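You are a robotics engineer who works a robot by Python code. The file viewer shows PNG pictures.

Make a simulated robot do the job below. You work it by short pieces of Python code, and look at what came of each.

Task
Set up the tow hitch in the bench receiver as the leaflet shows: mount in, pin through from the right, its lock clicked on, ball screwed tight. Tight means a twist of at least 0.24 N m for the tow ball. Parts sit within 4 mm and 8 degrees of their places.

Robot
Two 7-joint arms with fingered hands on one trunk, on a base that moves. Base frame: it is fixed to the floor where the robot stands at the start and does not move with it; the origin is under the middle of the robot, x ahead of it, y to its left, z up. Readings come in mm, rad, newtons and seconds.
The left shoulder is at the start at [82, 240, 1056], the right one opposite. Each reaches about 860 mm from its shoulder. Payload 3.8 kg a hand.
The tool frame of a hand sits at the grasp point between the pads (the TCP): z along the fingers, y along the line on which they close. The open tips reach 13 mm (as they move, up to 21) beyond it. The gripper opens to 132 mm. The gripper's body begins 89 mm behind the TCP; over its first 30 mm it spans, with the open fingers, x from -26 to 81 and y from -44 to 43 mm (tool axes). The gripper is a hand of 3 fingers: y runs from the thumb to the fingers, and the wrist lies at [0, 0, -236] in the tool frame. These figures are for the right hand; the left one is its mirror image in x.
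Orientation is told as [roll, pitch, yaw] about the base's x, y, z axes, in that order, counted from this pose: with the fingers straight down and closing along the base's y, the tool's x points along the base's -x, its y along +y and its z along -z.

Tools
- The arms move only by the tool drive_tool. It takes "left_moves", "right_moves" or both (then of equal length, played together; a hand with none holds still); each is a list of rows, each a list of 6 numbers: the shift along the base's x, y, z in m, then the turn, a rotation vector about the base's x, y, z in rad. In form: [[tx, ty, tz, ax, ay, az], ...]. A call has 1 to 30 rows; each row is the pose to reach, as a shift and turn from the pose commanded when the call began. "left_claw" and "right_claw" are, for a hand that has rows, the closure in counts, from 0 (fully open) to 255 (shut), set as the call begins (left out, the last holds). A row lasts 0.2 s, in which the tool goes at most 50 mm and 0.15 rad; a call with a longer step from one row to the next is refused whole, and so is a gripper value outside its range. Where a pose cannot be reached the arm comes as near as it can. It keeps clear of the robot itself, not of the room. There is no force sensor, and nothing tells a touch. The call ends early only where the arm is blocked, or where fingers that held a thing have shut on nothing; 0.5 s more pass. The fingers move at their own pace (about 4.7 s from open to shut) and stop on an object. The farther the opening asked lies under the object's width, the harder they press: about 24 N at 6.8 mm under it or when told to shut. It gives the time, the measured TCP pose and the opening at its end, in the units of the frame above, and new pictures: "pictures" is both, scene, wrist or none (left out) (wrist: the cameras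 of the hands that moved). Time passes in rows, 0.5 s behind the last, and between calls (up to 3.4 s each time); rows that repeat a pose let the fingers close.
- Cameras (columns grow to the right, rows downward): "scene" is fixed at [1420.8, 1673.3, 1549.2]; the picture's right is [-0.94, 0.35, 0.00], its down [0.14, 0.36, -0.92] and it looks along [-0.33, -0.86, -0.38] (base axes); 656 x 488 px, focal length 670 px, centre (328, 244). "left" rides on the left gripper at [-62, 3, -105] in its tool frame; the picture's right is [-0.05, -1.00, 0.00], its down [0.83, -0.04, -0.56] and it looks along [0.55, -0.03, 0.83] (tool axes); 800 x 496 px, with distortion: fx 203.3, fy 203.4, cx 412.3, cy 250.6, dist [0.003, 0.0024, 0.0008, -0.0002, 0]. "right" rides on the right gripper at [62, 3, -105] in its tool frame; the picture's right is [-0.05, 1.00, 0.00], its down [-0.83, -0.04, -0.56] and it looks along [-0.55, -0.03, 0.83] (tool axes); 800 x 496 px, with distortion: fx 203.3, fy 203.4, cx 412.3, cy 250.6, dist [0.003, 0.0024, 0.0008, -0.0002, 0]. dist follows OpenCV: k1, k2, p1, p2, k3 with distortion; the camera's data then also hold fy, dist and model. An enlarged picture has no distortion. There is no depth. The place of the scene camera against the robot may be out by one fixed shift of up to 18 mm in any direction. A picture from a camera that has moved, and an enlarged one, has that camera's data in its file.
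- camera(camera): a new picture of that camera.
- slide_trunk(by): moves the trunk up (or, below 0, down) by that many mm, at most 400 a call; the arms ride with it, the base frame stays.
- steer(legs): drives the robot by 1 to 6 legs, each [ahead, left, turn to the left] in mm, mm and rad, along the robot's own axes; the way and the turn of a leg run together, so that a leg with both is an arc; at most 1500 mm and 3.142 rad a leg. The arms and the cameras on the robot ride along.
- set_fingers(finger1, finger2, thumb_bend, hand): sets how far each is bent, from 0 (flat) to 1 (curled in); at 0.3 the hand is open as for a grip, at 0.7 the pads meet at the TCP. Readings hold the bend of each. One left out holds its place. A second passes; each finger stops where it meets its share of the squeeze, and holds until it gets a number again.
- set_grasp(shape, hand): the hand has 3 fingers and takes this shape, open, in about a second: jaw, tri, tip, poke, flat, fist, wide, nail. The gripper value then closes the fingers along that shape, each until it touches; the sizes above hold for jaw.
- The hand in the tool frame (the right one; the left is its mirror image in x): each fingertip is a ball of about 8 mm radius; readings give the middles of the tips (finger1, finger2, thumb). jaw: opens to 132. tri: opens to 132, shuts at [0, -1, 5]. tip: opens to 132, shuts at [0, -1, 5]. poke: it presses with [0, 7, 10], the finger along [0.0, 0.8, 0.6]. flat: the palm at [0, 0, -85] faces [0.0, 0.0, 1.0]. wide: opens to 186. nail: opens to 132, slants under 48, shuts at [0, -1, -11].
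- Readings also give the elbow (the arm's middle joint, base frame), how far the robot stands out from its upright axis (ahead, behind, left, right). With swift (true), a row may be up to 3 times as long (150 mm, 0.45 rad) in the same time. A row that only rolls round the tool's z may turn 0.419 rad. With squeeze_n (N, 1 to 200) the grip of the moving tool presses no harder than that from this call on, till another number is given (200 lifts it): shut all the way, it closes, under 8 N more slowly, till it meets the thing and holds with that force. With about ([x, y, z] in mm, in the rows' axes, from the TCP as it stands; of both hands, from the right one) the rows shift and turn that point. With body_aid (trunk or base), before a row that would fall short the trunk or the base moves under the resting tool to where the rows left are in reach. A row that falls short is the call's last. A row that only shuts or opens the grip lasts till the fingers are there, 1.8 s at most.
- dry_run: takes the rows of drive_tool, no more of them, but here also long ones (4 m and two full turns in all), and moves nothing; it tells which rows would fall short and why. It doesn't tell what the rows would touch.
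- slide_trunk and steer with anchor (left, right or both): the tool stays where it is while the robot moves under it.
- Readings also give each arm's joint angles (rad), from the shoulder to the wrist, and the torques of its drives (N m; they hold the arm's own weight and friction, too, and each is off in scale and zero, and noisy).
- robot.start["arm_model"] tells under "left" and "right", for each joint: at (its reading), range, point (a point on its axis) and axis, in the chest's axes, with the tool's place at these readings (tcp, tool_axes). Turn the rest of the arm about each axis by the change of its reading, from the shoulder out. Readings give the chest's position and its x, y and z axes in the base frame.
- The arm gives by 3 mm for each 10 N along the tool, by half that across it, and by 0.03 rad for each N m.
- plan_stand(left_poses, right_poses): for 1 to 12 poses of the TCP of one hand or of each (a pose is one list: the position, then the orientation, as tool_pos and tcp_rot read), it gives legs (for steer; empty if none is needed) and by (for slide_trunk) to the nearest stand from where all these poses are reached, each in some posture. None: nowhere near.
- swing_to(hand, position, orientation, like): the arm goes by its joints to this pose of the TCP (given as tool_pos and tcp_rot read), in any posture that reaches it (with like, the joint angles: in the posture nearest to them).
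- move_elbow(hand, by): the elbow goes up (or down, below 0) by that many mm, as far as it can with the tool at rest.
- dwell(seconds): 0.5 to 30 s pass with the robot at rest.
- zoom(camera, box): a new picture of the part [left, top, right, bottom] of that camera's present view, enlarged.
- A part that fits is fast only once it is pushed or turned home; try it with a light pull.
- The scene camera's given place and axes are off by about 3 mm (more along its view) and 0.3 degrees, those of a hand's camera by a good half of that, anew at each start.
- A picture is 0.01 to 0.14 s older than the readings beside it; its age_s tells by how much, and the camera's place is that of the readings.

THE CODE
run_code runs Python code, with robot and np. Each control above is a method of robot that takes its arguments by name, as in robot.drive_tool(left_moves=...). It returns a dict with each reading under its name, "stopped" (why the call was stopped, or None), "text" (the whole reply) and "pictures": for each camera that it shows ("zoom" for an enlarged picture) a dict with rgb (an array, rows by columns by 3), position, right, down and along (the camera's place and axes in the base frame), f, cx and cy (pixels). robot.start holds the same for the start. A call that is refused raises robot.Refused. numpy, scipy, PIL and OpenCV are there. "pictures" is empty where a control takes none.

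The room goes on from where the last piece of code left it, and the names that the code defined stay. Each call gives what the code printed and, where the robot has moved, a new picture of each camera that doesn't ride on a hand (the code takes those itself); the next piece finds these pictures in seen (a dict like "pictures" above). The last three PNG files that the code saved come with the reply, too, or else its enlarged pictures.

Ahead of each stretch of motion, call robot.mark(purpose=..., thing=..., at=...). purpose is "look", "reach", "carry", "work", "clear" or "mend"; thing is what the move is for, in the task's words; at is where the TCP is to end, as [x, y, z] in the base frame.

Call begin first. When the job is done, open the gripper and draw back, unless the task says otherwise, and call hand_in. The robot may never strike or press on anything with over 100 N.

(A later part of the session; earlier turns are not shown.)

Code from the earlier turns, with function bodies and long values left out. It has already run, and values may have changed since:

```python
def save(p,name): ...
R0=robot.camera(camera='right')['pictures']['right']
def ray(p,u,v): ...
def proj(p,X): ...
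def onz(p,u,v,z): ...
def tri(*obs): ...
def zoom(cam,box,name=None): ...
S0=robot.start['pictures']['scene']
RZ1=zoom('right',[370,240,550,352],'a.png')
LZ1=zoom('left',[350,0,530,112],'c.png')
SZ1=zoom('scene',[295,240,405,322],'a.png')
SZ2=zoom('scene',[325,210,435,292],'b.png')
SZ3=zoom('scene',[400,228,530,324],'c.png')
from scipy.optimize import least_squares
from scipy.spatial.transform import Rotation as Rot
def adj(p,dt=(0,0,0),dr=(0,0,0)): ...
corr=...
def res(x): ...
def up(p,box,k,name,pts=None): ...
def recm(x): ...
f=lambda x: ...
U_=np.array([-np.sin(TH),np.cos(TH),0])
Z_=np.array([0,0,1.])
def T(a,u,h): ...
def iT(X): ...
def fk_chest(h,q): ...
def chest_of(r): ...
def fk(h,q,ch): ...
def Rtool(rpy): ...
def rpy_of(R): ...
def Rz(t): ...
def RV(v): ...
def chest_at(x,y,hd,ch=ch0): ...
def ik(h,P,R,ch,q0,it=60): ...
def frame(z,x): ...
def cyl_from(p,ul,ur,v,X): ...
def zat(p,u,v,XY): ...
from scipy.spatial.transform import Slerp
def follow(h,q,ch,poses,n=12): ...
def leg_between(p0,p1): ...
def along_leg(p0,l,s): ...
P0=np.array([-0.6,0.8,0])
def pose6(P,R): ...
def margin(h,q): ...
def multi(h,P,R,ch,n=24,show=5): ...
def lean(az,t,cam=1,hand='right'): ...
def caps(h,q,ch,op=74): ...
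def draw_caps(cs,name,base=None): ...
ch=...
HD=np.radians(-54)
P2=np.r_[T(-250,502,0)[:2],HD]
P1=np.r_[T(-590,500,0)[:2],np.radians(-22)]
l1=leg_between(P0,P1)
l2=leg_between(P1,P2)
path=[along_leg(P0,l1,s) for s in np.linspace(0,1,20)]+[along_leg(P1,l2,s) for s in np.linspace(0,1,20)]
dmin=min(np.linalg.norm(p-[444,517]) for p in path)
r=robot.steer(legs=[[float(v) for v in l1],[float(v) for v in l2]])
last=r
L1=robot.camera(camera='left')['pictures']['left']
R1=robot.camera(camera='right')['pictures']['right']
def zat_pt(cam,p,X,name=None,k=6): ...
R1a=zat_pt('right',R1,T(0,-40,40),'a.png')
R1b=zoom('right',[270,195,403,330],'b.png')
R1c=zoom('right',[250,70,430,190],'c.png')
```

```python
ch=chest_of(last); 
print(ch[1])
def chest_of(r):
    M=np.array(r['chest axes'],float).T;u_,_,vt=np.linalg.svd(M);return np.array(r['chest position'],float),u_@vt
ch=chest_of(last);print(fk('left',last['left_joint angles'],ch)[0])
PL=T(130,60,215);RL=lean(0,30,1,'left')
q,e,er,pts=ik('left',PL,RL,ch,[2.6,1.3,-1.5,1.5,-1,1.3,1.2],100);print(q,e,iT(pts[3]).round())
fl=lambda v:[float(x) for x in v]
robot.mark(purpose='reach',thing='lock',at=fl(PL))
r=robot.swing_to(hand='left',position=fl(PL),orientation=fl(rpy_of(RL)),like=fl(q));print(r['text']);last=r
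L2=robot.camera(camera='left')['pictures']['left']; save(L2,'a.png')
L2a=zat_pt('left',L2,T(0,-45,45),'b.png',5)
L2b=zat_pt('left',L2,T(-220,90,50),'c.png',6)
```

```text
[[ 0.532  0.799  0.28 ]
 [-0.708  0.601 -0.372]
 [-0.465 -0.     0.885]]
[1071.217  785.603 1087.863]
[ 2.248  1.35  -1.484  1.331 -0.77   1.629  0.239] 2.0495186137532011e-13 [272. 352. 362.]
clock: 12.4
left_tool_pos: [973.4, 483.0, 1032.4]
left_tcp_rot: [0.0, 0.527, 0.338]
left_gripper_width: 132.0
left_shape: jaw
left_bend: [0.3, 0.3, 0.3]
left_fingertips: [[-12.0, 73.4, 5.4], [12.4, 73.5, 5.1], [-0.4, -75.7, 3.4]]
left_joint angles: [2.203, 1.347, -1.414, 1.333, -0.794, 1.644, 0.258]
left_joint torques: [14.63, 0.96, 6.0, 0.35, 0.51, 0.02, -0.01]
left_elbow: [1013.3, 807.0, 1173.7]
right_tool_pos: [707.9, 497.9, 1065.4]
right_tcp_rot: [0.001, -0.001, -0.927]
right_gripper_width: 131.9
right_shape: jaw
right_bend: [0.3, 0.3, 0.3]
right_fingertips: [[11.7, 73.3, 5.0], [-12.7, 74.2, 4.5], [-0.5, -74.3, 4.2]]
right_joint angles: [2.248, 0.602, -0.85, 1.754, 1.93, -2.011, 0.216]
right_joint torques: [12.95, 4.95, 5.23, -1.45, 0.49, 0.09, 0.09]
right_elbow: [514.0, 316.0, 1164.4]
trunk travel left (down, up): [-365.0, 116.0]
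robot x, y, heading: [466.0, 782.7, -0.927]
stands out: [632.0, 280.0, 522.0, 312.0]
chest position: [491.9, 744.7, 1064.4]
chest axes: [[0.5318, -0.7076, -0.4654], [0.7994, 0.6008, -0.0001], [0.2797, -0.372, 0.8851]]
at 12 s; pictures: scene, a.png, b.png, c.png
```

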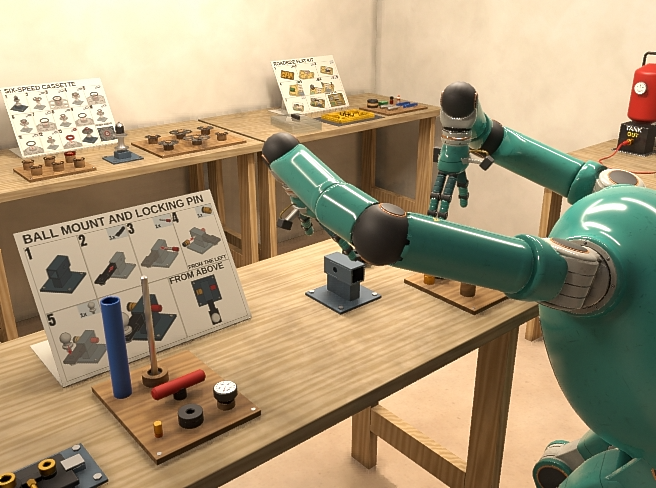

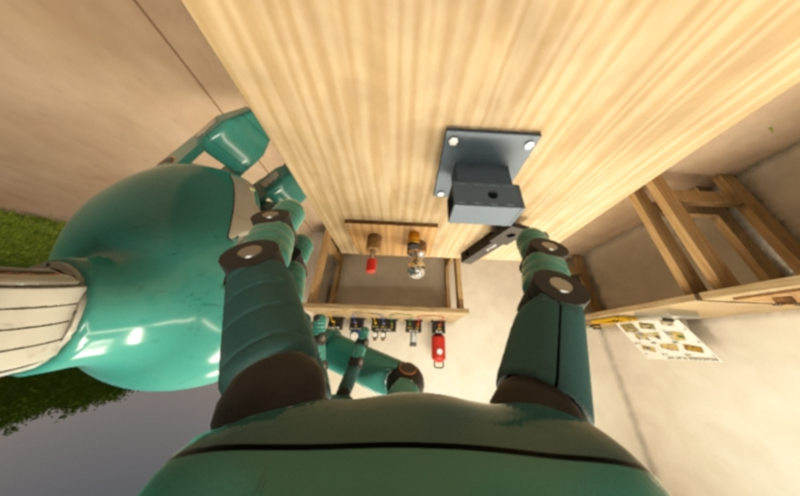

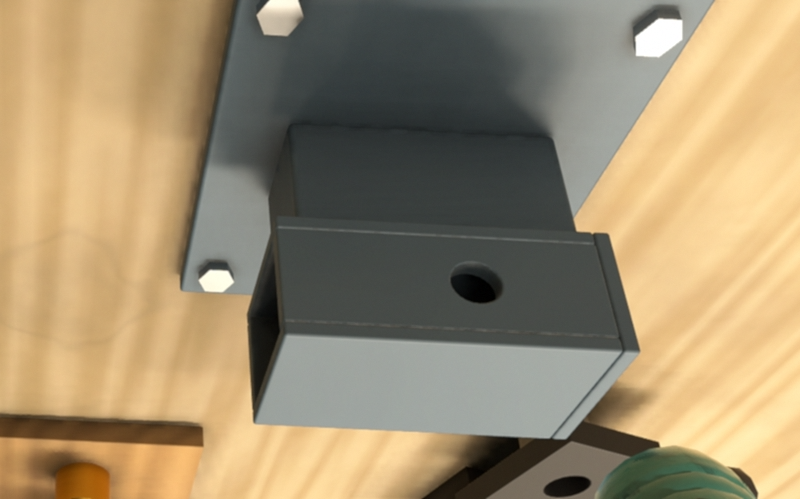

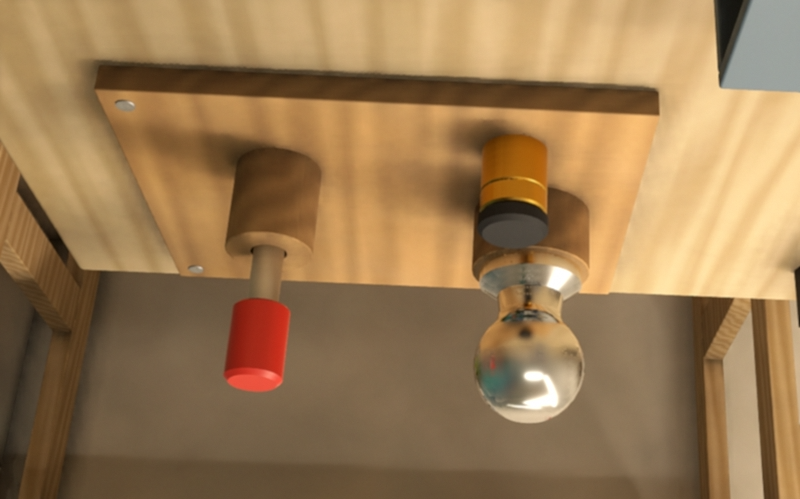

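```python
OBS={}
def ob(name,cam,grp,p,u,v): OBS.setdefault(name,[]).append((cam,grp,p,u,v))
for k,v in corr.items():
    for c,p,u,w in v: ob(k,c,c+'0',p,u,w)
def obs(cam,grp,p,d):
    for k,(u,v) in d.items(): ob(k,cam,grp,p,u,v)
obs('s','s0',SZ1,dict(b_pf=(274,400),b_mf=(475,319),b_pb=(100,304),t_pf_top=(333,173),t_mf_top=(417,144),t_pf_bot=(332,274),t_mf_bot=(414,243),t_pb_top=(171,95),t_mb_top=(252,69),t_pb_bot=(173,192),hole_p=(240,178)))
obs('l','l2',L2a,dict(b_pf=(281,21),b_mf=(215,280),b_pb=(658,38),t_pf_top=(285,333),t_mf_top=(253,423),t_pf_bot=(278,216),t_pb_top=(640,351),t_mb_top=(566,440),t_pb_bot=(608,233),hole_p=(477,282)))
obs('r','r1',R1a,dict(b_pf=(583,139),b_mf=(293,76),b_mb=(215,296),t_pf_top=(550,298),t_mf_top=(411,273),t_pf_bot=(520,205),t_mf_bot=(396,187),t_mb_top=(312,484)))
obs('r','r0',RZ1,dict(b_mb=(613,449),m_pl_b=(521,441)))
obs('s','s0',SZ3,dict(screw2=(372,405),lock=(151,204),ball=(214,103),trayc2=(377,420),trayc3=(20,259)))
obs('l','l2',L2b,dict(screw=(196,268),screw2=(124,105),pin=(253,382),lock=(513,231),ball=(529,367),trayc2=(95,88),trayc3=(660,114)))
obs('r','r1',R1c,dict(screw=(102,77),screw2=(571,219),pin=(329,411),trayc=(67,30),trayc2=(606,194)))
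obs('r','r1',R1b,dict(lock=(449,117),m_hole=(494,417),m_pl_b=(555,409),m_pl_a=(521,455),m_pl_c=(417,416),m_pl_d=(448,366),trayc3=(517,184)))
def cadj(p,c6,g6=None):
    M=np.stack([p['right'],p['down'],p['along']],1)
    dt=M@c6[:3];dr=M@c6[3:]
    if g6 is not None: dt=dt+g6[:3];dr=dr+g6[3:]
    return adj(p,dt,dr)
def bundle(verbose=True):
    global CAL,GRP,PT
    names=[k for k,v in OBS.items() if len(v)>1];grps=sorted({o[1] for v in OBS.values() for o in v if o[0]!='s'})
    def unpack(x):
        return {c:x[6*i:6*i+6] for i,c in enumerate('srl')},{g:x[18+6*i:24+6*i] for i,g in enumerate(grps)},{k:x[18+6*len(grps)+3*i:21+6*len(grps)+3*i] for i,k in enumerate(names)}
    def res(x):
        C,G,P=unpack(x);out=[];cache={}
        for k in names:
            for c,g,p,u,v in OBS[k]:
                if id(p) not in cache: cache[id(p)]=cadj(p,C[c],G.get(g))
                out+=list((proj(cache[id(p)],P[k])[0]-[u,v])/1.2)
        out+=list(C['s']/[10,10,10,.004,.004,.004])+list(C['r']/[1.6,1.6,2,.003,.003,.003])+list(C['l']/[1.6,1.6,2,.003,.003,.003])
        for g in grps: out+=list(G[g]/[.5,.5,.5,.0012,.0012,.0012])
        return np.array(out)
    x0=np.concatenate([np.zeros(18+6*len(grps))]+[tri(*[o[2:] for o in OBS[k]])[0] for k in names])
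    s=least_squares(res,x0,x_scale='jac',loss='soft_l1',f_scale=2);CAL,GRP,PT=unpack(s.x)
    print('cost',s.cost,len(s.fun)-len(x0))
    for d in(CAL,GRP):
        for k,v in d.items(): print(k,v[:3],v[3:]*1000)
    if verbose:
        for k in names: print(f'{k:10s}',PT[k].round(1),iT(PT[k]).round(1),[float(np.linalg.norm(proj(cadj(p,CAL[c],GRP.get(g)),PT[k])[0]-[u,v]).round(1)) for c,g,p,u,v in OBS[k]])
bundle()
```

```text
cost 31.947051373137718 71
s [-13.132  -5.966  13.638] [-1.293  2.039  0.806]
r [-1.393 -0.177 -0.342] [ 0.176  1.004 -2.492]
l [-0.416 -0.484 -1.236] [ 1.976 -1.81   0.596]
l0 [-0.005 -0.001  0.002] [0.002 0.024 0.02 ]
l2 [ 0.068  0.072 -0.013] [ 0.141 -0.286 -0.318]
r0 [ 0.036 -0.033  0.066] [-0.024  0.2    0.623]
r1 [-0.115  0.001 -0.058] [-0.163 -0.062 -0.209]
tabR       [650.7 -62.2 817.9] [-355.7 -347.     0.9] [0.2, 0.2]
m_end_a    [604.3 149.  849. ] [-329.3 -132.3   32. ] [1.6, 1.7]
m_end_b    [604.  180.5 849.5] [-319.1 -102.6   32.5] [0.4, 0.5]
m_pl_a     [816.3 147.1 850.6] [-129.9 -204.5   33.6] [0.4, 0.2, 0.5]
m_pl_c     [744.7 144.2 850. ] [-198.5 -183.5   33. ] [0.2, 0.3, 0.3]
m_pl_d     [742.6 195.4 849.9] [-183.4 -134.6   32.9] [0.4, 1.2, 0.7]
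m_hole     [785.2 171.2 850.6] [-151.3 -171.5   33.6] [0.3, 0.4, 0.1]
pin        [617.1 447.8 926.2] [-218.   145.3  109.2] [0.7, 0.9, 1.4, 0.2]
screw      [500.5 465.  830.2] [-322.2  200.2   13.2] [1.0, 0.3, 0.7, 0.9, 1.1]
trayc      [487.7 470.4 828.9] [-332.5  209.6   11.9] [0.9, 1.3, 1.0, 0.8]
tabL       [445.  516.2 817.5] [-357.5  266.9    0.5] [0.5, 0.3]
b_pf       [921.1 404.6 830.9] [54.4  3.5 13.9] [2.5, 1.8, 0.4]
b_mf       [821.9 369.9 830.4] [-50.7   3.7  13.4] [0.3, 1.5, 1.4]
b_pb       [956.9 305.6 830.9] [  55.4 -101.8   13.9] [0.5, 0.2]
t_pf_top   [892.7 391.7 914.4] [23.4  0.8 97.4] [2.4, 0.1, 1.6]
t_mf_top   [852.6 377.5 914.6] [-19.2   0.7  97.6] [0.5, 0.7, 0.4]
t_pf_bot   [892.8 391.1 872.2] [23.3  0.2 55.2] [0.5, 0.7, 1.2]
t_mf_bot   [853.5 377.1 873.6] [-18.4  -0.   56.6] [3.6, 3.4]
t_pb_top   [925.3 301.8 915.4] [ 24.3 -94.9  98.4] [0.6, 0.4]
t_mb_top   [884.7 286.5 915. ] [-19.1 -95.8  98. ] [1.3, 0.9, 0.2]
t_pb_bot   [924.5 300.6 872.3] [ 23.1 -95.7  55.3] [1.4, 0.9]
hole_p     [910.9 339.7 893.3] [ 23.3 -54.3  76.3] [0.9, 0.6]
b_mb       [857.1 270.  830.7] [ -50.6 -102.2   13.7] [0.3, 0.4]
m_pl_b     [813.8 198.8 850.6] [-115.1 -155.    33.6] [0.7, 0.7]
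screw2     [641.7 514.8 830.5] [-172.5  200.2   13.5] [0.9, 0.9, 0.8]
lock       [673.  361.8 868.3] [-193.7   45.5   51.3] [1.2, 1.5, 0.9]
ball       [625.  334.1 903.8] [-248.2   35.4   86.8] [1.0, 0.8]
trayc2     [647.6 527.1 829.7] [-162.8  209.9   12.7] [1.0, 1.1, 0.7]
trayc3     [720.1 320.3 829.1] [-163.1   -9.2   12.1] [0.5, 0.6, 0.5]
at 12 s; pictures: none, as the robot has not moved
```

```python
from scipy.interpolate import PchipInterpolator
def cur(h,r=None):
    r=r or last;return np.array(r[h+'_tool_pos'],float),Rtool(r[h+'_tcp_rot'])
def plan(h,wps,vmax=38,wmax=0.13,n=None,start=None,ease=True):
    p0,R0_=start or cur(h)
    Ps=[p0]+[np.array(w[0],float) for w in wps];Rs=[R0_]+[w[1] for w in wps]
    rv=[np.zeros(3)]
    for R in Rs[1:]:
        v=Rot.from_matrix(R@R0_.T).as_rotvec();nv=np.linalg.norm(v)
        if nv>1e-6:
            v2=v*(nv-2*np.pi)/nv
            if np.linalg.norm(v2-rv[-1])<np.linalg.norm(v-rv[-1]): v=v2
        rv.append(v)
    Y=np.hstack([np.array(Ps)-p0,np.array(rv)])
    cost=lambda D:np.maximum(np.linalg.norm(D[:,:3],axis=1)/vmax,np.linalg.norm(D[:,3:],axis=1)/wmax)+1e-6
    s=np.r_[0,np.cumsum(cost(np.diff(Y,axis=0)))]
    ss=np.linspace(0,s[-1],400);D=PchipInterpolator(s,Y)(ss);c=np.r_[0,np.cumsum(cost(np.diff(D,axis=0)))]
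    N=n or max(1,int(np.ceil(c[-1]+(1.5 if ease and c[-1]>1 else 0))))
    w=np.ones(N)
    if ease and N>=3: w[0]=.55;w[-1]=.35;w[-2]=min(w[-2],.7)
    t=np.cumsum(w)/w.sum()*c[-1]
    rows=np.stack([np.interp(t,c,D[:,k]) for k in range(6)],1);rows[:,:3]/=1000
    return [fl(r) for r in rows]
def rep(r,hs):
    print('t',r['clock'],'stopped',r['stopped'])
    for h in hs:
        p,R=cur(h,r);print(h,p,'T',iT(p).round(1),r[h+'_tcp_rot'],'w',r[h+'_gripper_width'],r[h+'_bend'],r[h+'_fingertips']);print('   q',r[h+'_joint angles'],'tau',r[h+'_joint torques'],'elbow',iT(r[h+'_elbow']).round())
    ex=[l for l in r['text'].split('\n') if not l.startswith(('left_','right_','clock','stands','chest axes','trunk travel'))];print('  ',ex)
def drive(**kw):
    global last
    last=robot.drive_tool(**kw);rep(last,[h for h in('left','right') if h+'_moves' in kw]);return last
def cam(c,name=None):
    p=robot.camera(camera=c)['pictures'][c]
    if name: save(p,name)
    return p
def C(p,c): return cadj(p,CAL[c[0]])
def onplane(p,u,v,X,n):
    o,d=ray(p,u,v);return o+d*((np.array(X)-o)@n)/(d@n)
mE=(PT['m_end_a']+PT['m_end_b'])/2;mP=(PT['m_pl_a']+PT['m_pl_b'])/2
md=mP-mE;md[2]=0;md/=np.linalg.norm(md);mn=np.cross(Z_,md)
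X=onplane(C(SZ2,'s'),495,248,PT['m_end_b'],mn);print('pin hole from end',(X-mE)@md,X[2]-mE[2],'ball hole',(PT['m_hole']-mE)@md,'plate',(PT['m_pl_c']-mE)@md,(mP-mE)@md)
G=mE+116*md;G[2]=844;RG=frame(-Z_,md)
p0,R0_=cur('right')
mid=Slerp([0,1],Rot.from_matrix([R0_,RG]))
rows=plan('right',[([716,250,1010],mid(.7).as_matrix()),(G+[0,0,70],RG)]);print(len(rows))
print(robot.dry_run(right_moves=rows)['text'])
```

```text
pin hole from end 34.398655777956634 -15.074401633439493 ball hole 181.15590401457163 plate 139.6359034189953 211.09419064956154
19
every row is in reach
right fingertips at the last pose, as now bent (base frame): [[735.0, 95.0, 909.0], [711.0, 94.0, 909.0], [717.0, 243.0, 910.0]]
at 12 s; pictures: scene
```

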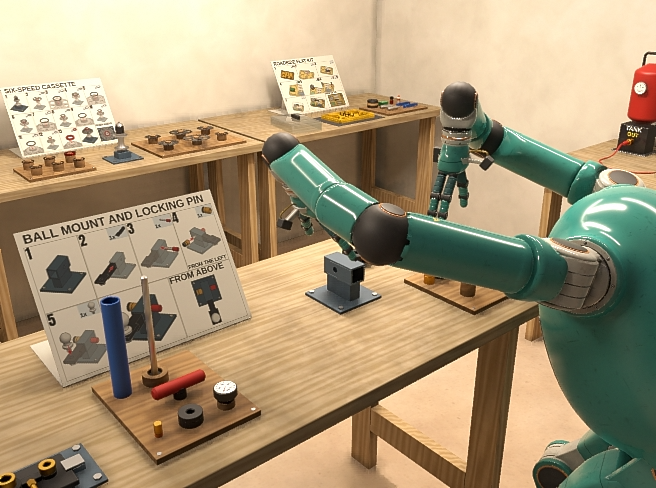

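```python
robot.mark(purpose='reach',thing='mount',at=fl(G))
drive(right_moves=rows,right_claw=135)
R2=cam('right','a.png')
R2a=zat_pt('right',R2,mE+45*md,'b.png',5)
R2b=zat_pt('right',R2,mE+170*md,'c.png',3.5)
```

```text
t 16.7 stopped None
right [722.6 170.  914.6] T [-210.7 -151.8   97.6] [-0.004, 0.004, -3.102] w 61.0 [0.52, 0.52, 0.51] [[12.0, 39.0, 5.2], [-12.0, 38.8, 5.1], [0.1, -39.9, 4.2]]
   q [2.169, 0.878, -1.504, 1.094, 1.82, -1.576, 1.285] tau [16.43, 5.34, 5.09, -1.47, 0.43, 0.14, 0.03] elbow [-444.   34.  326.]
   ["right joints allow a turn about the tool's z of: [1.745, -4.189]", 'robot x, y, heading: [466.0, 782.7, -0.927]', 'chest position: [491.8, 744.7, 1064.4]']
at 17 s; pictures: scene, a.png, b.png, c.png
```

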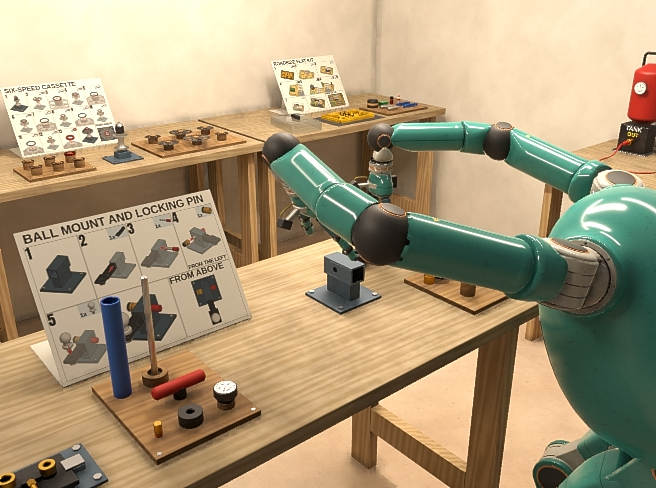

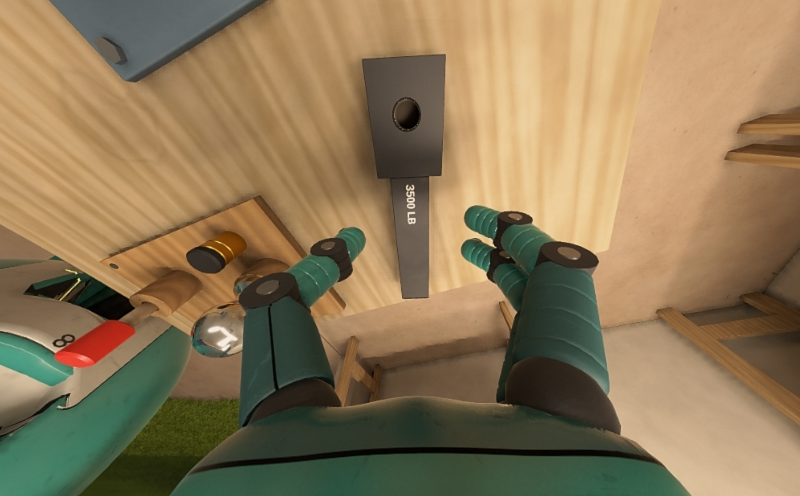

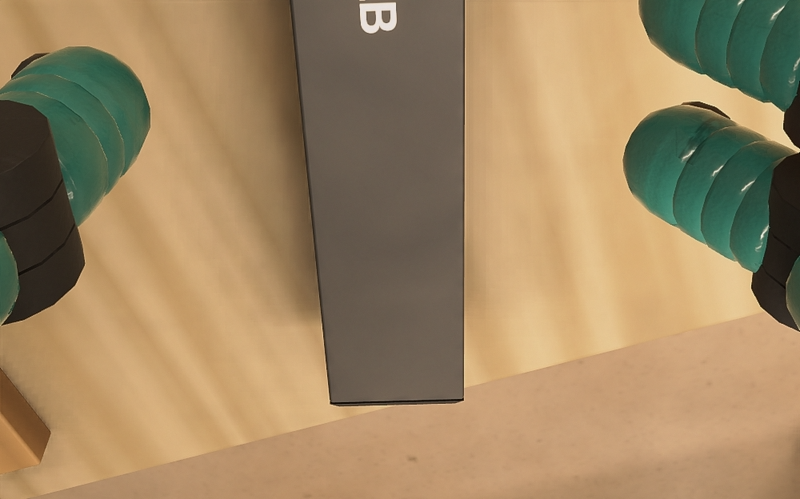

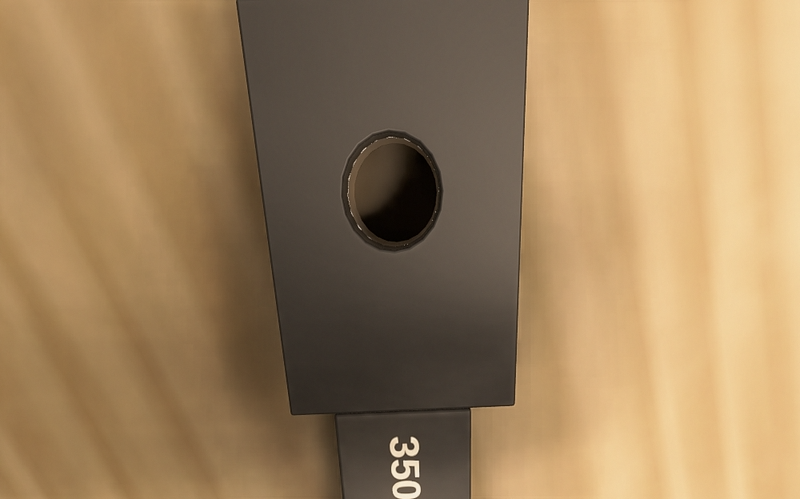

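```python
obs('r','r2',R2a,dict(m_end_b=(330,402),m_end_a=(464,399)))
obs('r','r2',R2b,dict(m_hole=(392,191),m_pl_d=(291,414),m_pl_c=(515,405)))
bundle(False)
mE=(PT['m_end_a']+PT['m_end_b'])/2;mP=(PT['m_pl_a']+PT['m_pl_b'])/2;mQ=(PT['m_pl_c']+PT['m_pl_d'])/2
md=mP-mE;md[2]=0;md/=np.linalg.norm(md);mn=np.cross(Z_,md)
print(mE,mQ,mP,md,PT['m_hole'],(mQ-mE)@md,(PT['m_hole']-mE)@md,np.linalg.norm(PT['m_end_a']-PT['m_end_b']),np.linalg.norm(PT['m_pl_c']-PT['m_pl_d']))
for p,uv in[(R2a,(397,400.5)),(R2b,(403,409.5)),(R2b,(392,191)),(R2b,(342,191)),(R2b,(442,191))]: print(onz(C(p,'r'),*uv,mQ[2]))
up(SZ2,(440,160,600,290),5,'a.png');up(RZ1,(430,120,580,250),5,'b.png')
```

```text
cost 34.85814205110265 81
s [-12.638  -7.428  12.676] [-2.397  2.088  1.308]
r [ 0.054 -0.722 -1.023] [ 0.357  0.6   -1.854]
l [-1.464 -0.35  -1.586] [ 2.376 -2.758  0.183]
l0 [-0.062  0.125 -0.009] [0.267 0.151 0.073]
l2 [ 0.139  0.059 -0.01 ] [ 0.066 -0.503 -0.314]
r0 [0.206 0.087 0.037] [0.147 0.045 0.29 ]
r1 [-0.403 -0.007 -0.076] [-0.168  0.411 -0.453]
r2 [ 0.083 -0.23   0.052] [-0.21   0.084  0.452]
[604.327 166.533 848.956] [743.372 171.063 849.987] [814.987 174.213 850.61 ] [0.999 0.036 0.   ] [785.153 172.394 850.524] 139.11734845456175 180.91932825713135 31.772717571937886 51.59277820110924
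[605.45  166.969 849.987]
[743.246 171.239 849.987]
[785.103 172.661 849.987]
[785.211 182.564 849.987]
[784.994 162.762 849.987]
at 17 s; pictures: a.png, b.png
```

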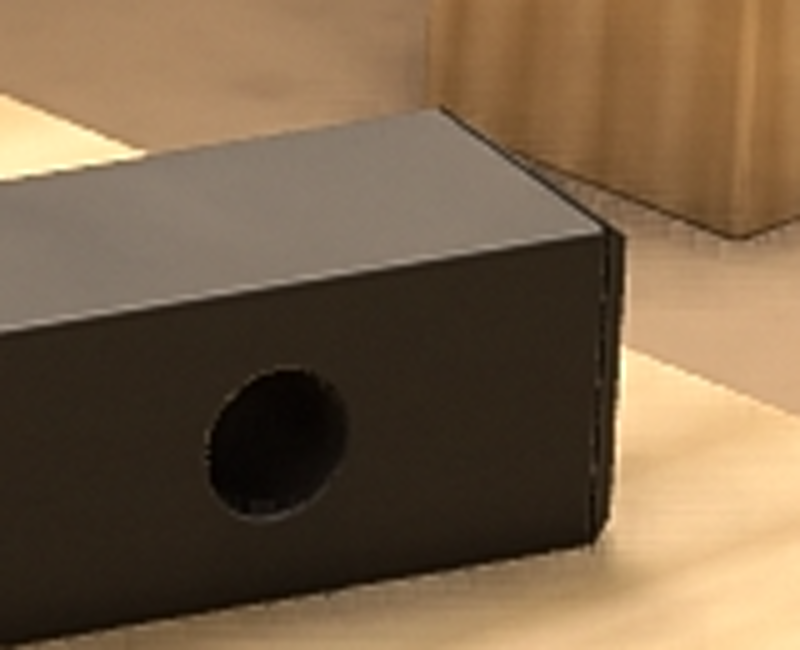

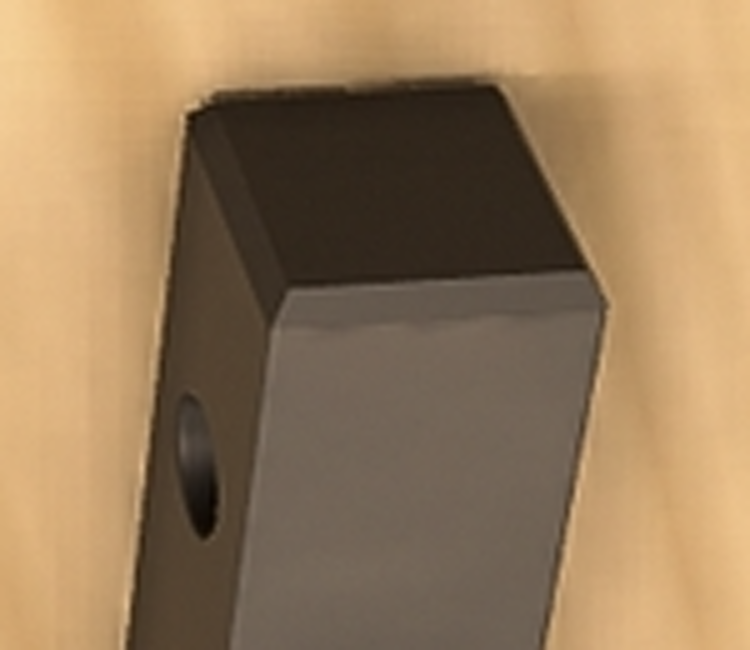

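```python
md=np.array([1,0.033,0.]);md/=np.linalg.norm(md);mn=np.cross(Z_,md)
G=mQ-25*md;G[2]=839.5;RG=frame(-Z_,md)
drive(right_moves=plan('right',[(G,RG)],vmax=28),right_claw=165)
print(G,cur('right')[0]-G)
tau_empty=last['right_joint torques']
if np.linalg.norm(cur('right')[0]-G)<2.5:
    drive(right_moves=[[0.]*6],right_claw=255)
R3=cam('right','a.png')
```

```text
t 18.2 stopped None
right [716.2 169.3 839.4] T [-217.  -150.4   22.4] [0.002, -0.005, -3.107] w 46.4 [0.56, 0.56, 0.56] [[11.7, 30.7, 5.4], [-11.2, 31.0, 5.0], [-0.2, -32.8, 4.2]]
   q [2.07, 0.874, -1.559, 1.154, 1.782, -1.438, 1.318] tau [15.99, 4.81, 5.16, -1.75, 0.5, 0.09, 0.03] elbow [-452.   30.  290.]
   ["right joints allow a turn about the tool's z of: [1.745, -4.189]", 'robot x, y, heading: [466.0, 782.7, -0.927]', 'chest position: [491.9, 744.6, 1064.1]']
[718.386 170.239 839.5  ] [-2.186 -0.939 -0.1  ]
t 20.5 stopped None
right [716.  169.4 839.2] T [-217.1 -150.2   22.2] [0.0, -0.005, -3.107] w 0.0 [0.72, 0.73, 0.72] [[11.7, 2.5, 3.5], [-12.3, 2.2, 4.3], [-0.3, -0.7, 2.2]]
   q [2.07, 0.874, -1.559, 1.154, 1.782, -1.44, 1.318] tau [16.17, 5.3, 4.8, -1.76, 0.46, 0.05, 0.08] elbow [-452.   31.  294.]
   ["right joints allow a turn about the tool's z of: [1.745, -4.189]", 'robot x, y, heading: [466.0, 782.7, -0.927]', 'chest position: [491.8, 744.6, 1064.0]']
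at 20 s; pictures: scene, a.png
```

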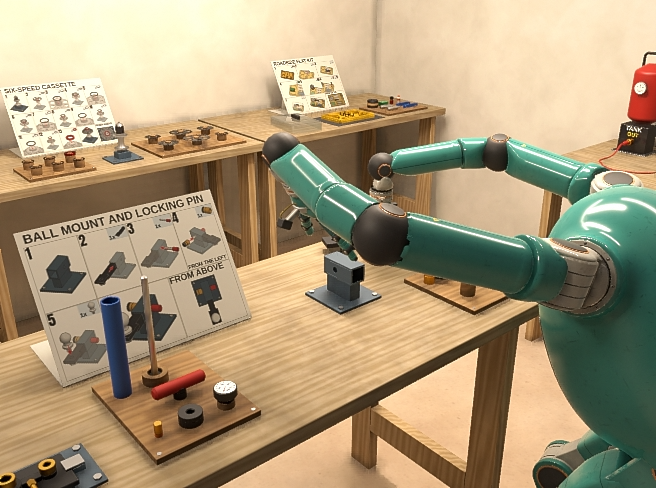

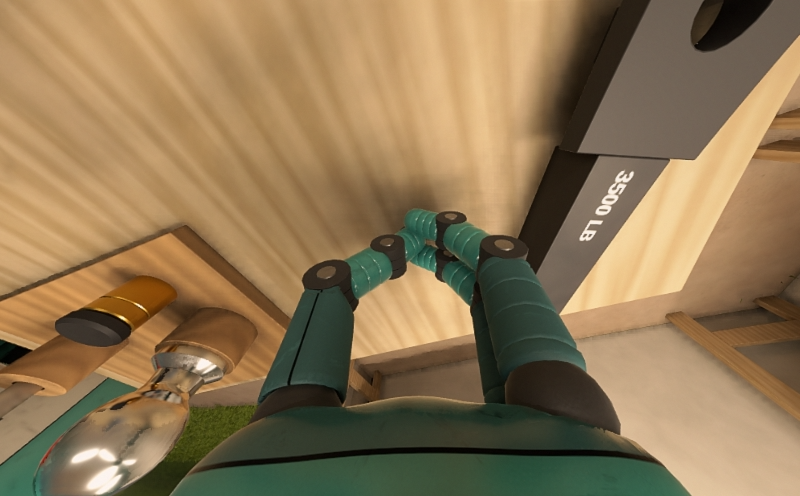

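```python
print(last['text'])
L3=cam('left');L3a=zat_pt('left',L3,[716,130,835],'a.png',6)
R3=cam('right')
R3a=zoom('right',[470,0,800,330],'b.png')
R3b=zoom('right',[290,180,550,340],'c.png')
for uv in[(559,151),(694,159),(601,156),(669,159)]: print(onz(C(R3,'r'),*uv,850))
```

```text
clock: 20.5
left_tool_pos: [973.0, 482.7, 1032.5]
left_tcp_rot: [-0.002, 0.527, 0.336]
left_gripper_width: 132.0
left_shape: jaw
left_bend: [0.3, 0.3, 0.3]
left_fingertips: [[-12.0, 73.4, 5.4], [12.4, 73.5, 5.1], [-0.4, -75.7, 3.4]]
left_joint angles: [2.204, 1.347, -1.412, 1.333, -0.794, 1.644, 0.258]
left_joint torques: [14.72, 1.2, 5.77, 0.18, 0.49, 0.11, -0.04]
left_elbow: [1011.7, 803.6, 1169.9]
right_tool_pos: [716.0, 169.4, 839.2]
right_tcp_rot: [0.0, -0.005, -3.107]
right_gripper_width: 0.0
right_shape: jaw
right_bend: [0.72, 0.73, 0.72]
right_fingertips: [[11.7, 2.5, 3.5], [-12.3, 2.2, 4.3], [-0.3, -0.7, 2.2]]
right_joint angles: [2.07, 0.874, -1.559, 1.154, 1.782, -1.44, 1.318]
right_joint torques: [16.17, 5.3, 4.8, -1.76, 0.46, 0.05, 0.08]
right_elbow: [434.5, 262.4, 1111.2]
right joints allow a turn about the tool's z of: [1.745, -4.189]
trunk travel left (down, up): [-365.0, 116.0]
robot x, y, heading: [466.0, 782.7, -0.927]
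stands out: [700.0, 280.0, 522.0, 413.0]
chest position: [491.8, 744.6, 1064.0]
chest axes: [[0.5316, -0.7073, -0.466], [0.7994, 0.6008, 0.0], [0.28, -0.3725, 0.8848]]
[764.051 106.827 850.   ]
[759.555  48.375 850.   ]
[761.729  88.196 850.   ]
[759.845  58.79  850.   ]
at 20 s; pictures: a.png, b.png, c.png
```

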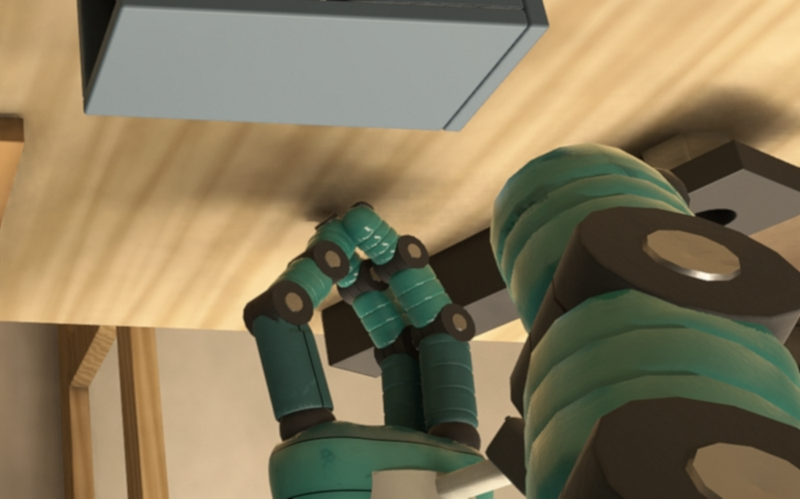

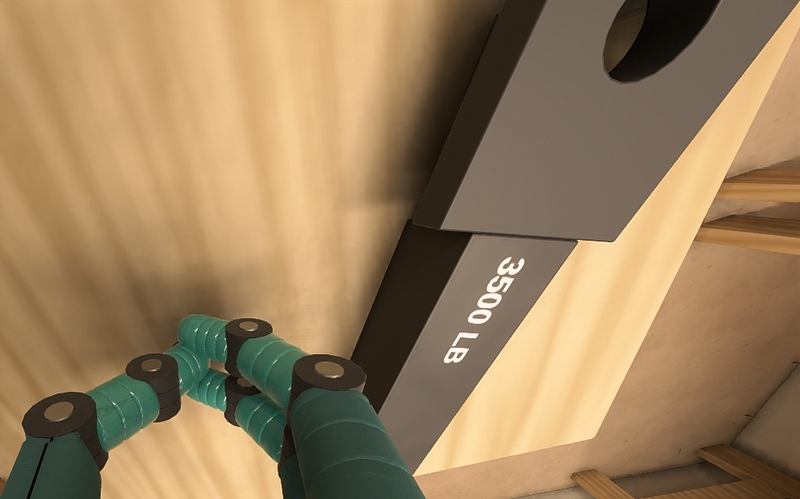

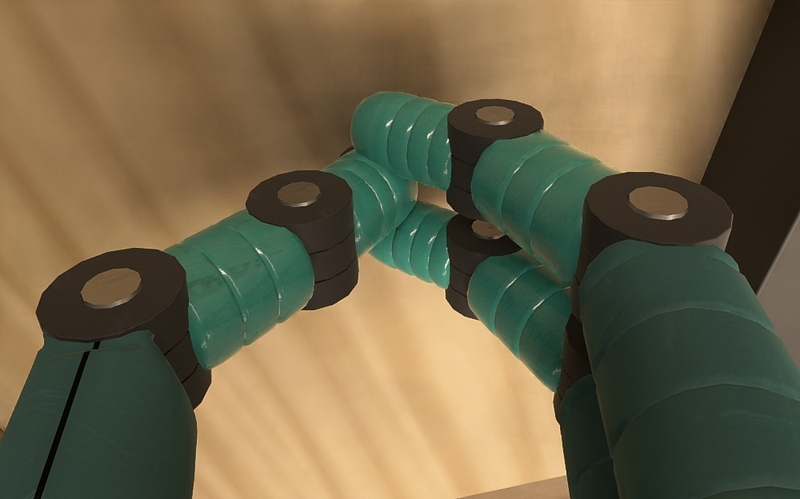

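```python
p=C(R3a,'r');Q=[onz(p,*uv,850) for uv in[(443,229),(614,241),(472,234),(577,240),(379,405),(414,473),(545,0),(800,0)]]
for x in Q: print(x)
print(np.linalg.norm(Q[0]-Q[1]),np.linalg.norm(Q[2]-Q[3]))
angs=[np.arctan2(*(a-b)[[1,0]]) for a,b in[(Q[2],Q[4]),(Q[3],Q[5]),(Q[6],Q[0]),(Q[7],Q[1])]];print(np.degrees(angs))
th=np.median(angs);md=np.array([np.cos(th),np.sin(th),0]);mQ=(Q[0]+Q[1])/2
G=mQ-24*md;G[2]=839.5;RG=frame(-Z_,md);print(G,iT(G))
p0,R0_=cur('right')
rows=plan('right',[(p0+[2,-8,40],R0_),(G+[0,0,55],RG)],vmax=16)
print(len(rows),robot.dry_run(right_moves=rows)['text'])
print(robot.dry_run(right_moves=plan('right',[(G+[0,0,55],RG),(G,RG),(G+[0,30,110],RG)]))['text'])
print(ik('right',G+[0,0,55],RG,ch,last['right_joint angles'])[:3])
```

```text
[763.397  98.145 850.   ]
[759.427  47.862 850.   ]
[761.966  89.392 850.   ]
[759.876  58.638 850.   ]
[700.422  95.58  850.   ]
[659.257  65.998 850.   ]
[805.67   96.059 850.   ]
[804.857  44.092 850.   ]
50.4394587366564 30.824374306057198
[-5.742 -4.183 -2.825 -4.744]
[737.485  74.871 839.5  ] [-228.255 -246.507   22.5  ]
10 right hand would fall short: row 9, 10 (row 9: the arm is stretched; short by 13.0 mm and 0.017 rad; no clear posture reaches the last pose from here; it does with the base 100.0 mm ahead and 0.0 to the left; it does with the tool turned by [-0.192, -0.175, 0.0] rad about the base axes; with body_aid the robot looks for a place from which the rows are in reach)
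right fingertips at the last pose, as now bent (base frame): [[749.0, 71.0, 891.0], [725.0, 73.0, 891.0], [738.0, 75.0, 893.0]]
right hand would fall short: row 4, 5, 6 (row 4: the arm is stretched; short by 23.0 mm and 0.017 rad; another posture of the arm reaches the last pose; with body_aid the robot looks for a place from which the rows are in reach)
right fingertips at the last pose, as now bent (base frame): [[749.0, 101.0, 946.0], [725.0, 103.0, 946.0], [738.0, 105.0, 948.0]]
(array([ 2.136,  0.437, -1.551,  0.035,  1.814, -1.648,  0.784]), np.float64(16.113013025965582), np.float64(0.010132531291008693))
at 20 s; pictures: scene
```

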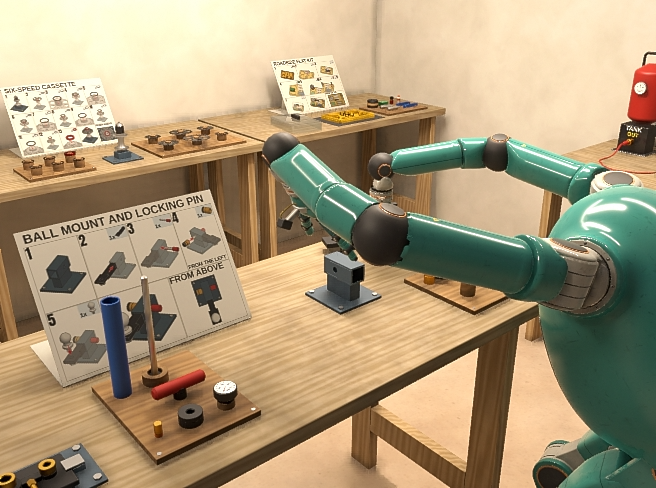

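```python
print('leg foot',iT(onz(C(LZ1,'l'),287,437,0)),iT(onz(C(R0,'r'),503,152,0)),iT(onz(C(R0,'r'),487,158,0)))
sS=C(S0,'s')
for uv in[(480,345),(506,340),(466,480),(493,480),(498,480)]:
    print(uv,[iT(onplane(sS,*uv,T(0,uu,0),U_)).round() for uu in(215,235)])
for uv in[(527,225),(540,240),(553,253),(515,200),(507,170)]: print('belly',onplane(sS,*uv,[0,0,0],np.array([0,1.,0])))
for z in(400,450,500): print('knee',onz(R0,355,42,z),onz(R0,440,34,z))
for y in(60,100,140): print('kneeS',onplane(sS,553,341,[0,y,0],np.array([0,1.,0])),onplane(sS,522,335,[0,y-60,0],np.array([0,1.,0])))
print('toe',onz(R0,378,60,0),onz(R0,428,57,0))
zoom('scene',[440,250,656,488],'a.png');zoom('left',[140,80,380,300],'b.png')
print(iT([466,782.7,817]))
```

```text
leg foot [-326.943  223.464 -817.   ] [-320.625  225.676 -817.   ] [-323.348  142.954 -817.   ]
(480, 345) [array([-191.,  215.,  -85.]), array([-162.,  235.,  -64.])]
(506, 340) [array([-295.,  215., -112.]), array([-264.,  235.,  -90.])]
(466, 480) [array([-189.,  215., -483.]), array([-161.,  235., -452.])]
(493, 480) [array([-312.,  215., -554.]), array([-280.,  235., -522.])]
(498, 480) [array([-336.,  215., -569.]), array([-304.,  235., -536.])]
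belly [113.468   0.    772.695]
belly [ 54.179   0.    711.755]
belly [ -6.344  -0.    655.829]
belly [170.997   0.    864.687]
belly [213.01   -0.    966.681]
knee [ 139.457 -120.912  400.   ] [136.138 107.511 400.   ]
knee [ 150.409 -111.429  450.   ] [147.305 102.169 450.   ]
knee [ 161.361 -101.946  500.   ] [158.472  96.827 500.   ]
kneeS [ -7.54   60.    349.397] [ 77.565   0.    357.986]
kneeS [ 28.443 100.    379.532] [110.187  40.    386.821]
kneeS [ 64.426 140.    409.667] [142.809  80.    415.655]
toe [ 110.084 -110.78     0.   ] [111.691 101.402   0.   ]
[-249.212  511.309    0.   ]
at 20 s; pictures: a.png, b.png
```

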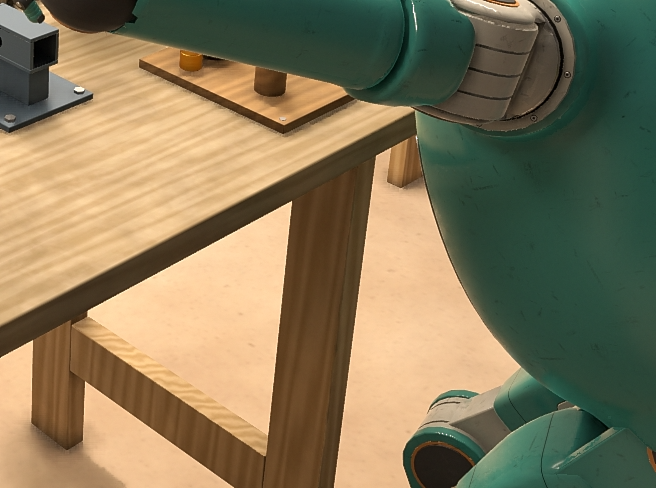

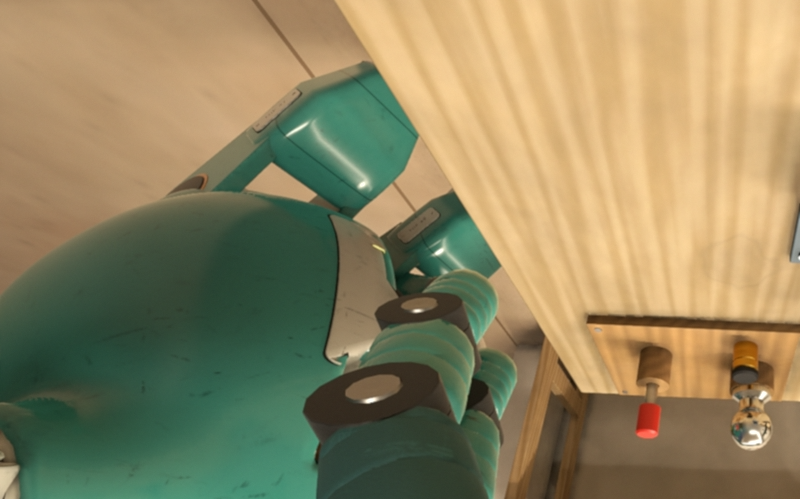

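```python
step=-45*U_
robot.mark(purpose='mend',thing='mount',at=fl(G))
p0,R0_=cur('right')
rows=plan('right',[(p0+[0,-6,42],R0_),(G+[0,0,52]-step,RG)],vmax=14)
print(len(rows))
drive(right_moves=rows,right_claw=135)
hd=last['robot x, y, heading'][2];sl=Rz(-hd)@step
last=robot.steer(legs=[[float(sl[0]),float(sl[1]),0.]]);rep(last,['left','right']);ch=chest_of(last)
R4=cam('right','a.png')
R4a=zat_pt('right',R4,mQ-100*md,'b.png',5)
R4b=zat_pt('right',R4,mQ+25*md,'c.png',3.2)
```

```text
9
t 22.7 stopped None
right [723.6 117.3 891.9] T [-227.3 -201.9   74.9] [0.003, 0.004, 3.058] w 62.3 [0.51, 0.51, 0.51] [[12.0, 38.6, 5.1], [-12.8, 39.8, 4.4], [0.8, -39.8, 4.0]]
   q [2.124, 0.77, -1.513, 0.78, 1.794, -1.571, 1.19] tau [17.04, 5.16, 3.91, -1.65, 0.37, 0.14, 0.06] elbow [-420.   33.  303.]
   ["right joints allow a turn about the tool's z of: [1.745, -4.189]", 'robot x, y, heading: [466.0, 782.7, -0.927]', 'chest position: [491.8, 744.6, 1064.0]']
t 24.3 stopped stopped in leg 1: the robot was blocked (the scanner: something stands in the base's way); the commanded pose is now the measured one
left [ 973.   482.7 1032.5] T [129.4  59.9 215.5] [-0.002, 0.527, 0.336] w 132.0 [0.3, 0.3, 0.3] [[-12.0, 73.4, 5.4], [12.4, 73.5, 5.1], [-0.4, -75.7, 3.4]]
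   q [2.204, 1.347, -1.412, 1.333, -0.794, 1.644, 0.258] tau [14.78, 1.15, 5.76, 0.2, 0.47, 0.11, -0.05] elbow [272. 350. 353.]
right [723.4 117.1 892. ] T [-227.5 -202.    75. ] [0.004, 0.004, 3.058] w 62.3 [0.51, 0.51, 0.51] [[12.0, 38.6, 5.1], [-12.8, 39.8, 4.4], [0.8, -39.8, 4.0]]
   q [2.124, 0.771, -1.515, 0.782, 1.794, -1.569, 1.192] tau [17.28, 5.45, 4.14, -1.61, 0.48, 0.06, 0.07] elbow [-420.   33.  303.]
   ['robot x, y, heading: [466.0, 782.7, -0.927]', 'chest position: [491.8, 744.6, 1064.0]', "stopped in leg 1: the robot was blocked (the scanner: something stands in the base's way); the commanded pose is now the measured one"]
at 24 s; pictures: scene, a.png, b.png, c.png
```

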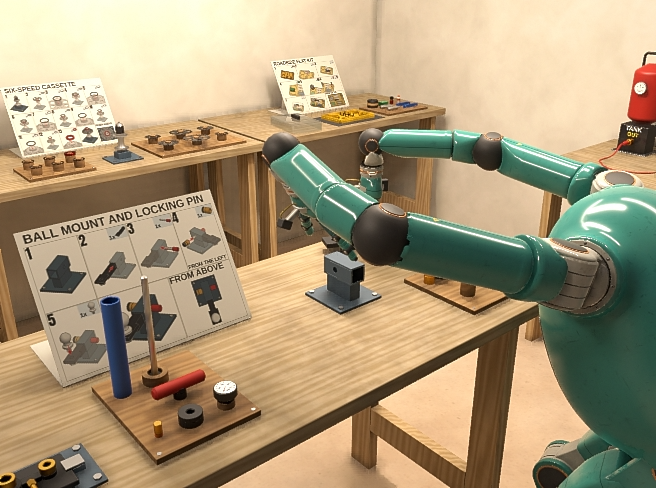

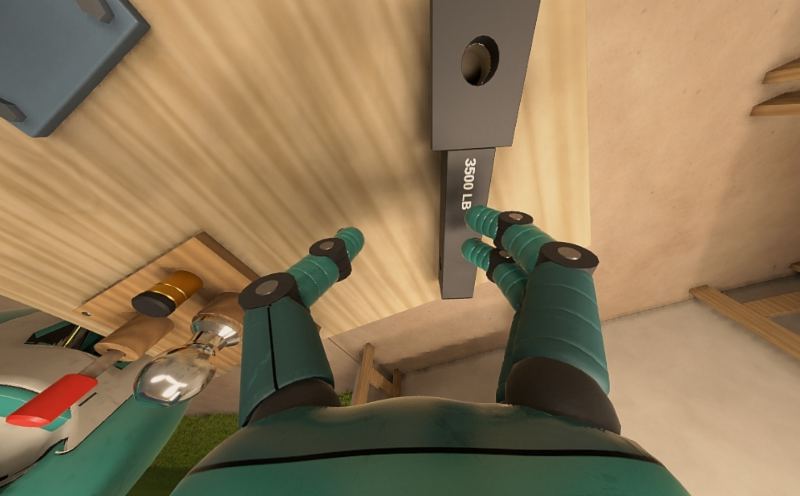

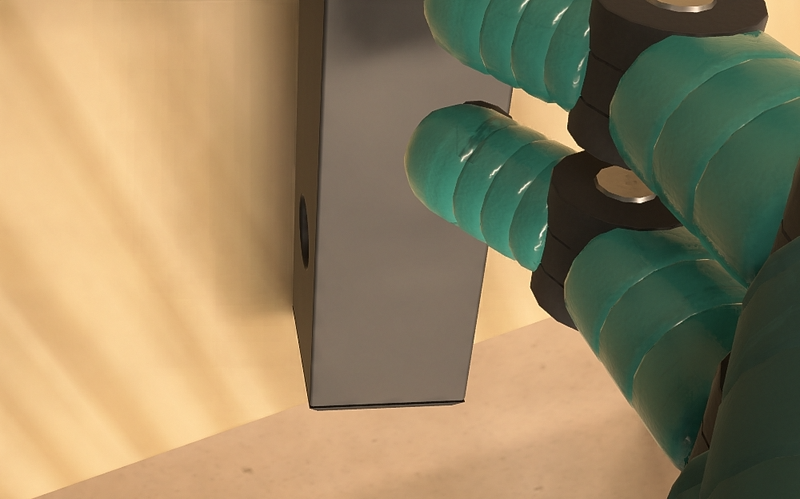

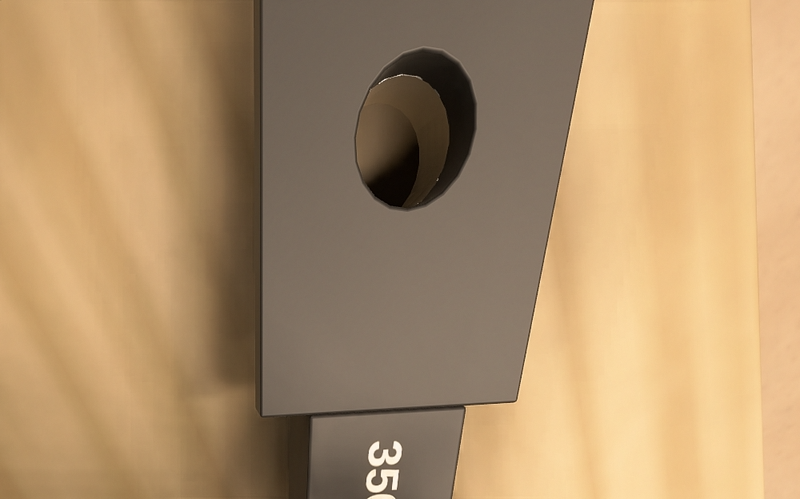

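```python
p=C(R4b,'r');Q=[onz(p,*uv,850) for uv in[(262,416),(517,401),(416,129)]];p=C(R4a,'r');E=[onz(p,*uv,849.5) for uv in[(311,407),(465,401)]]
mQ=(Q[0]+Q[1])/2;mE=(E[0]+E[1])/2;md=mQ-mE;md[2]=0;print(np.linalg.norm(md),np.linalg.norm(Q[0]-Q[1]));md/=np.linalg.norm(md);print(mQ,mE,Q[2],np.degrees(np.arctan2(md[1],md[0])))
G=mQ-24*md;G[2]=839.5;RG=frame(-Z_,md)
Pn=np.r_[T(-160,512,0)[:2],-0.927+np.radians(6)]
lg=leg_between(np.array(last['robot x, y, heading']),Pn);print(lg)
print(ik('right',G+[0,0,55],RG,chest_at(*Pn),last['right_joint angles'])[:3])
robot.mark(purpose='mend',thing='mount',at=fl(G))
last=robot.steer(legs=[fl(lg)],anchor='both');rep(last,['left','right']);ch=chest_of(last)
rows=plan('right',[(G+[0,0,42],RG),(G,RG)],vmax=22)
print(robot.dry_run(right_moves=rows)['text'])
R5=cam('right','a.png')
```

```text
140.00652579009738 51.73153565111335
[761.266  72.221 850.   ] [621.671  82.954 849.5  ] [803.522  68.907 850.   ] -4.396377985789362
[np.float64(30.59077798973913), np.float64(83.85001909303055), np.float64(0.10471975511965981)]
(array([ 2.055,  1.05 , -1.52 ,  0.775,  1.799, -1.58 ,  0.997]), np.float64(4.706775815088575e-13), np.float64(3.2419519814399005e-16))
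t 26.9 stopped None
left [ 973.3  482.2 1032.9] T [129.5  59.4 215.9] [-0.002, 0.526, 0.336] w 132.0 [0.3, 0.3, 0.3] [[-12.0, 73.4, 5.4], [12.4, 73.5, 5.1], [-0.4, -75.7, 3.4]]
   q [2.26, 1.105, -1.395, 1.403, -0.796, 1.517, 0.436] tau [15.95, 2.42, 5.81, 0.16, 0.43, 0.06, -0.05] elbow [336. 340. 361.]
right [722.8 116.2 891.3] T [-228.4 -202.6   74.3] [0.002, 0.004, 3.064] w 62.3 [0.51, 0.51, 0.51] [[12.0, 38.6, 5.1], [-12.8, 39.8, 4.4], [0.8, -39.8, 4.0]]
   q [2.051, 1.232, -1.51, 1.183, 1.798, -1.532, 1.22] tau [13.98, 4.41, 5.49, -1.37, 0.5, -0.02, 0.11] elbow [-425.   27.  313.]
   ['robot x, y, heading: [552.5, 808.4, -0.822]', 'chest position: [580.2, 777.1, 1064.8]']
every row is in reach
right fingertips at the last pose, as now bent (base frame): [[746.0, 35.0, 835.0], [722.0, 36.0, 835.0], [740.0, 114.0, 836.0]]
at 27 s; pictures: scene, a.png
```

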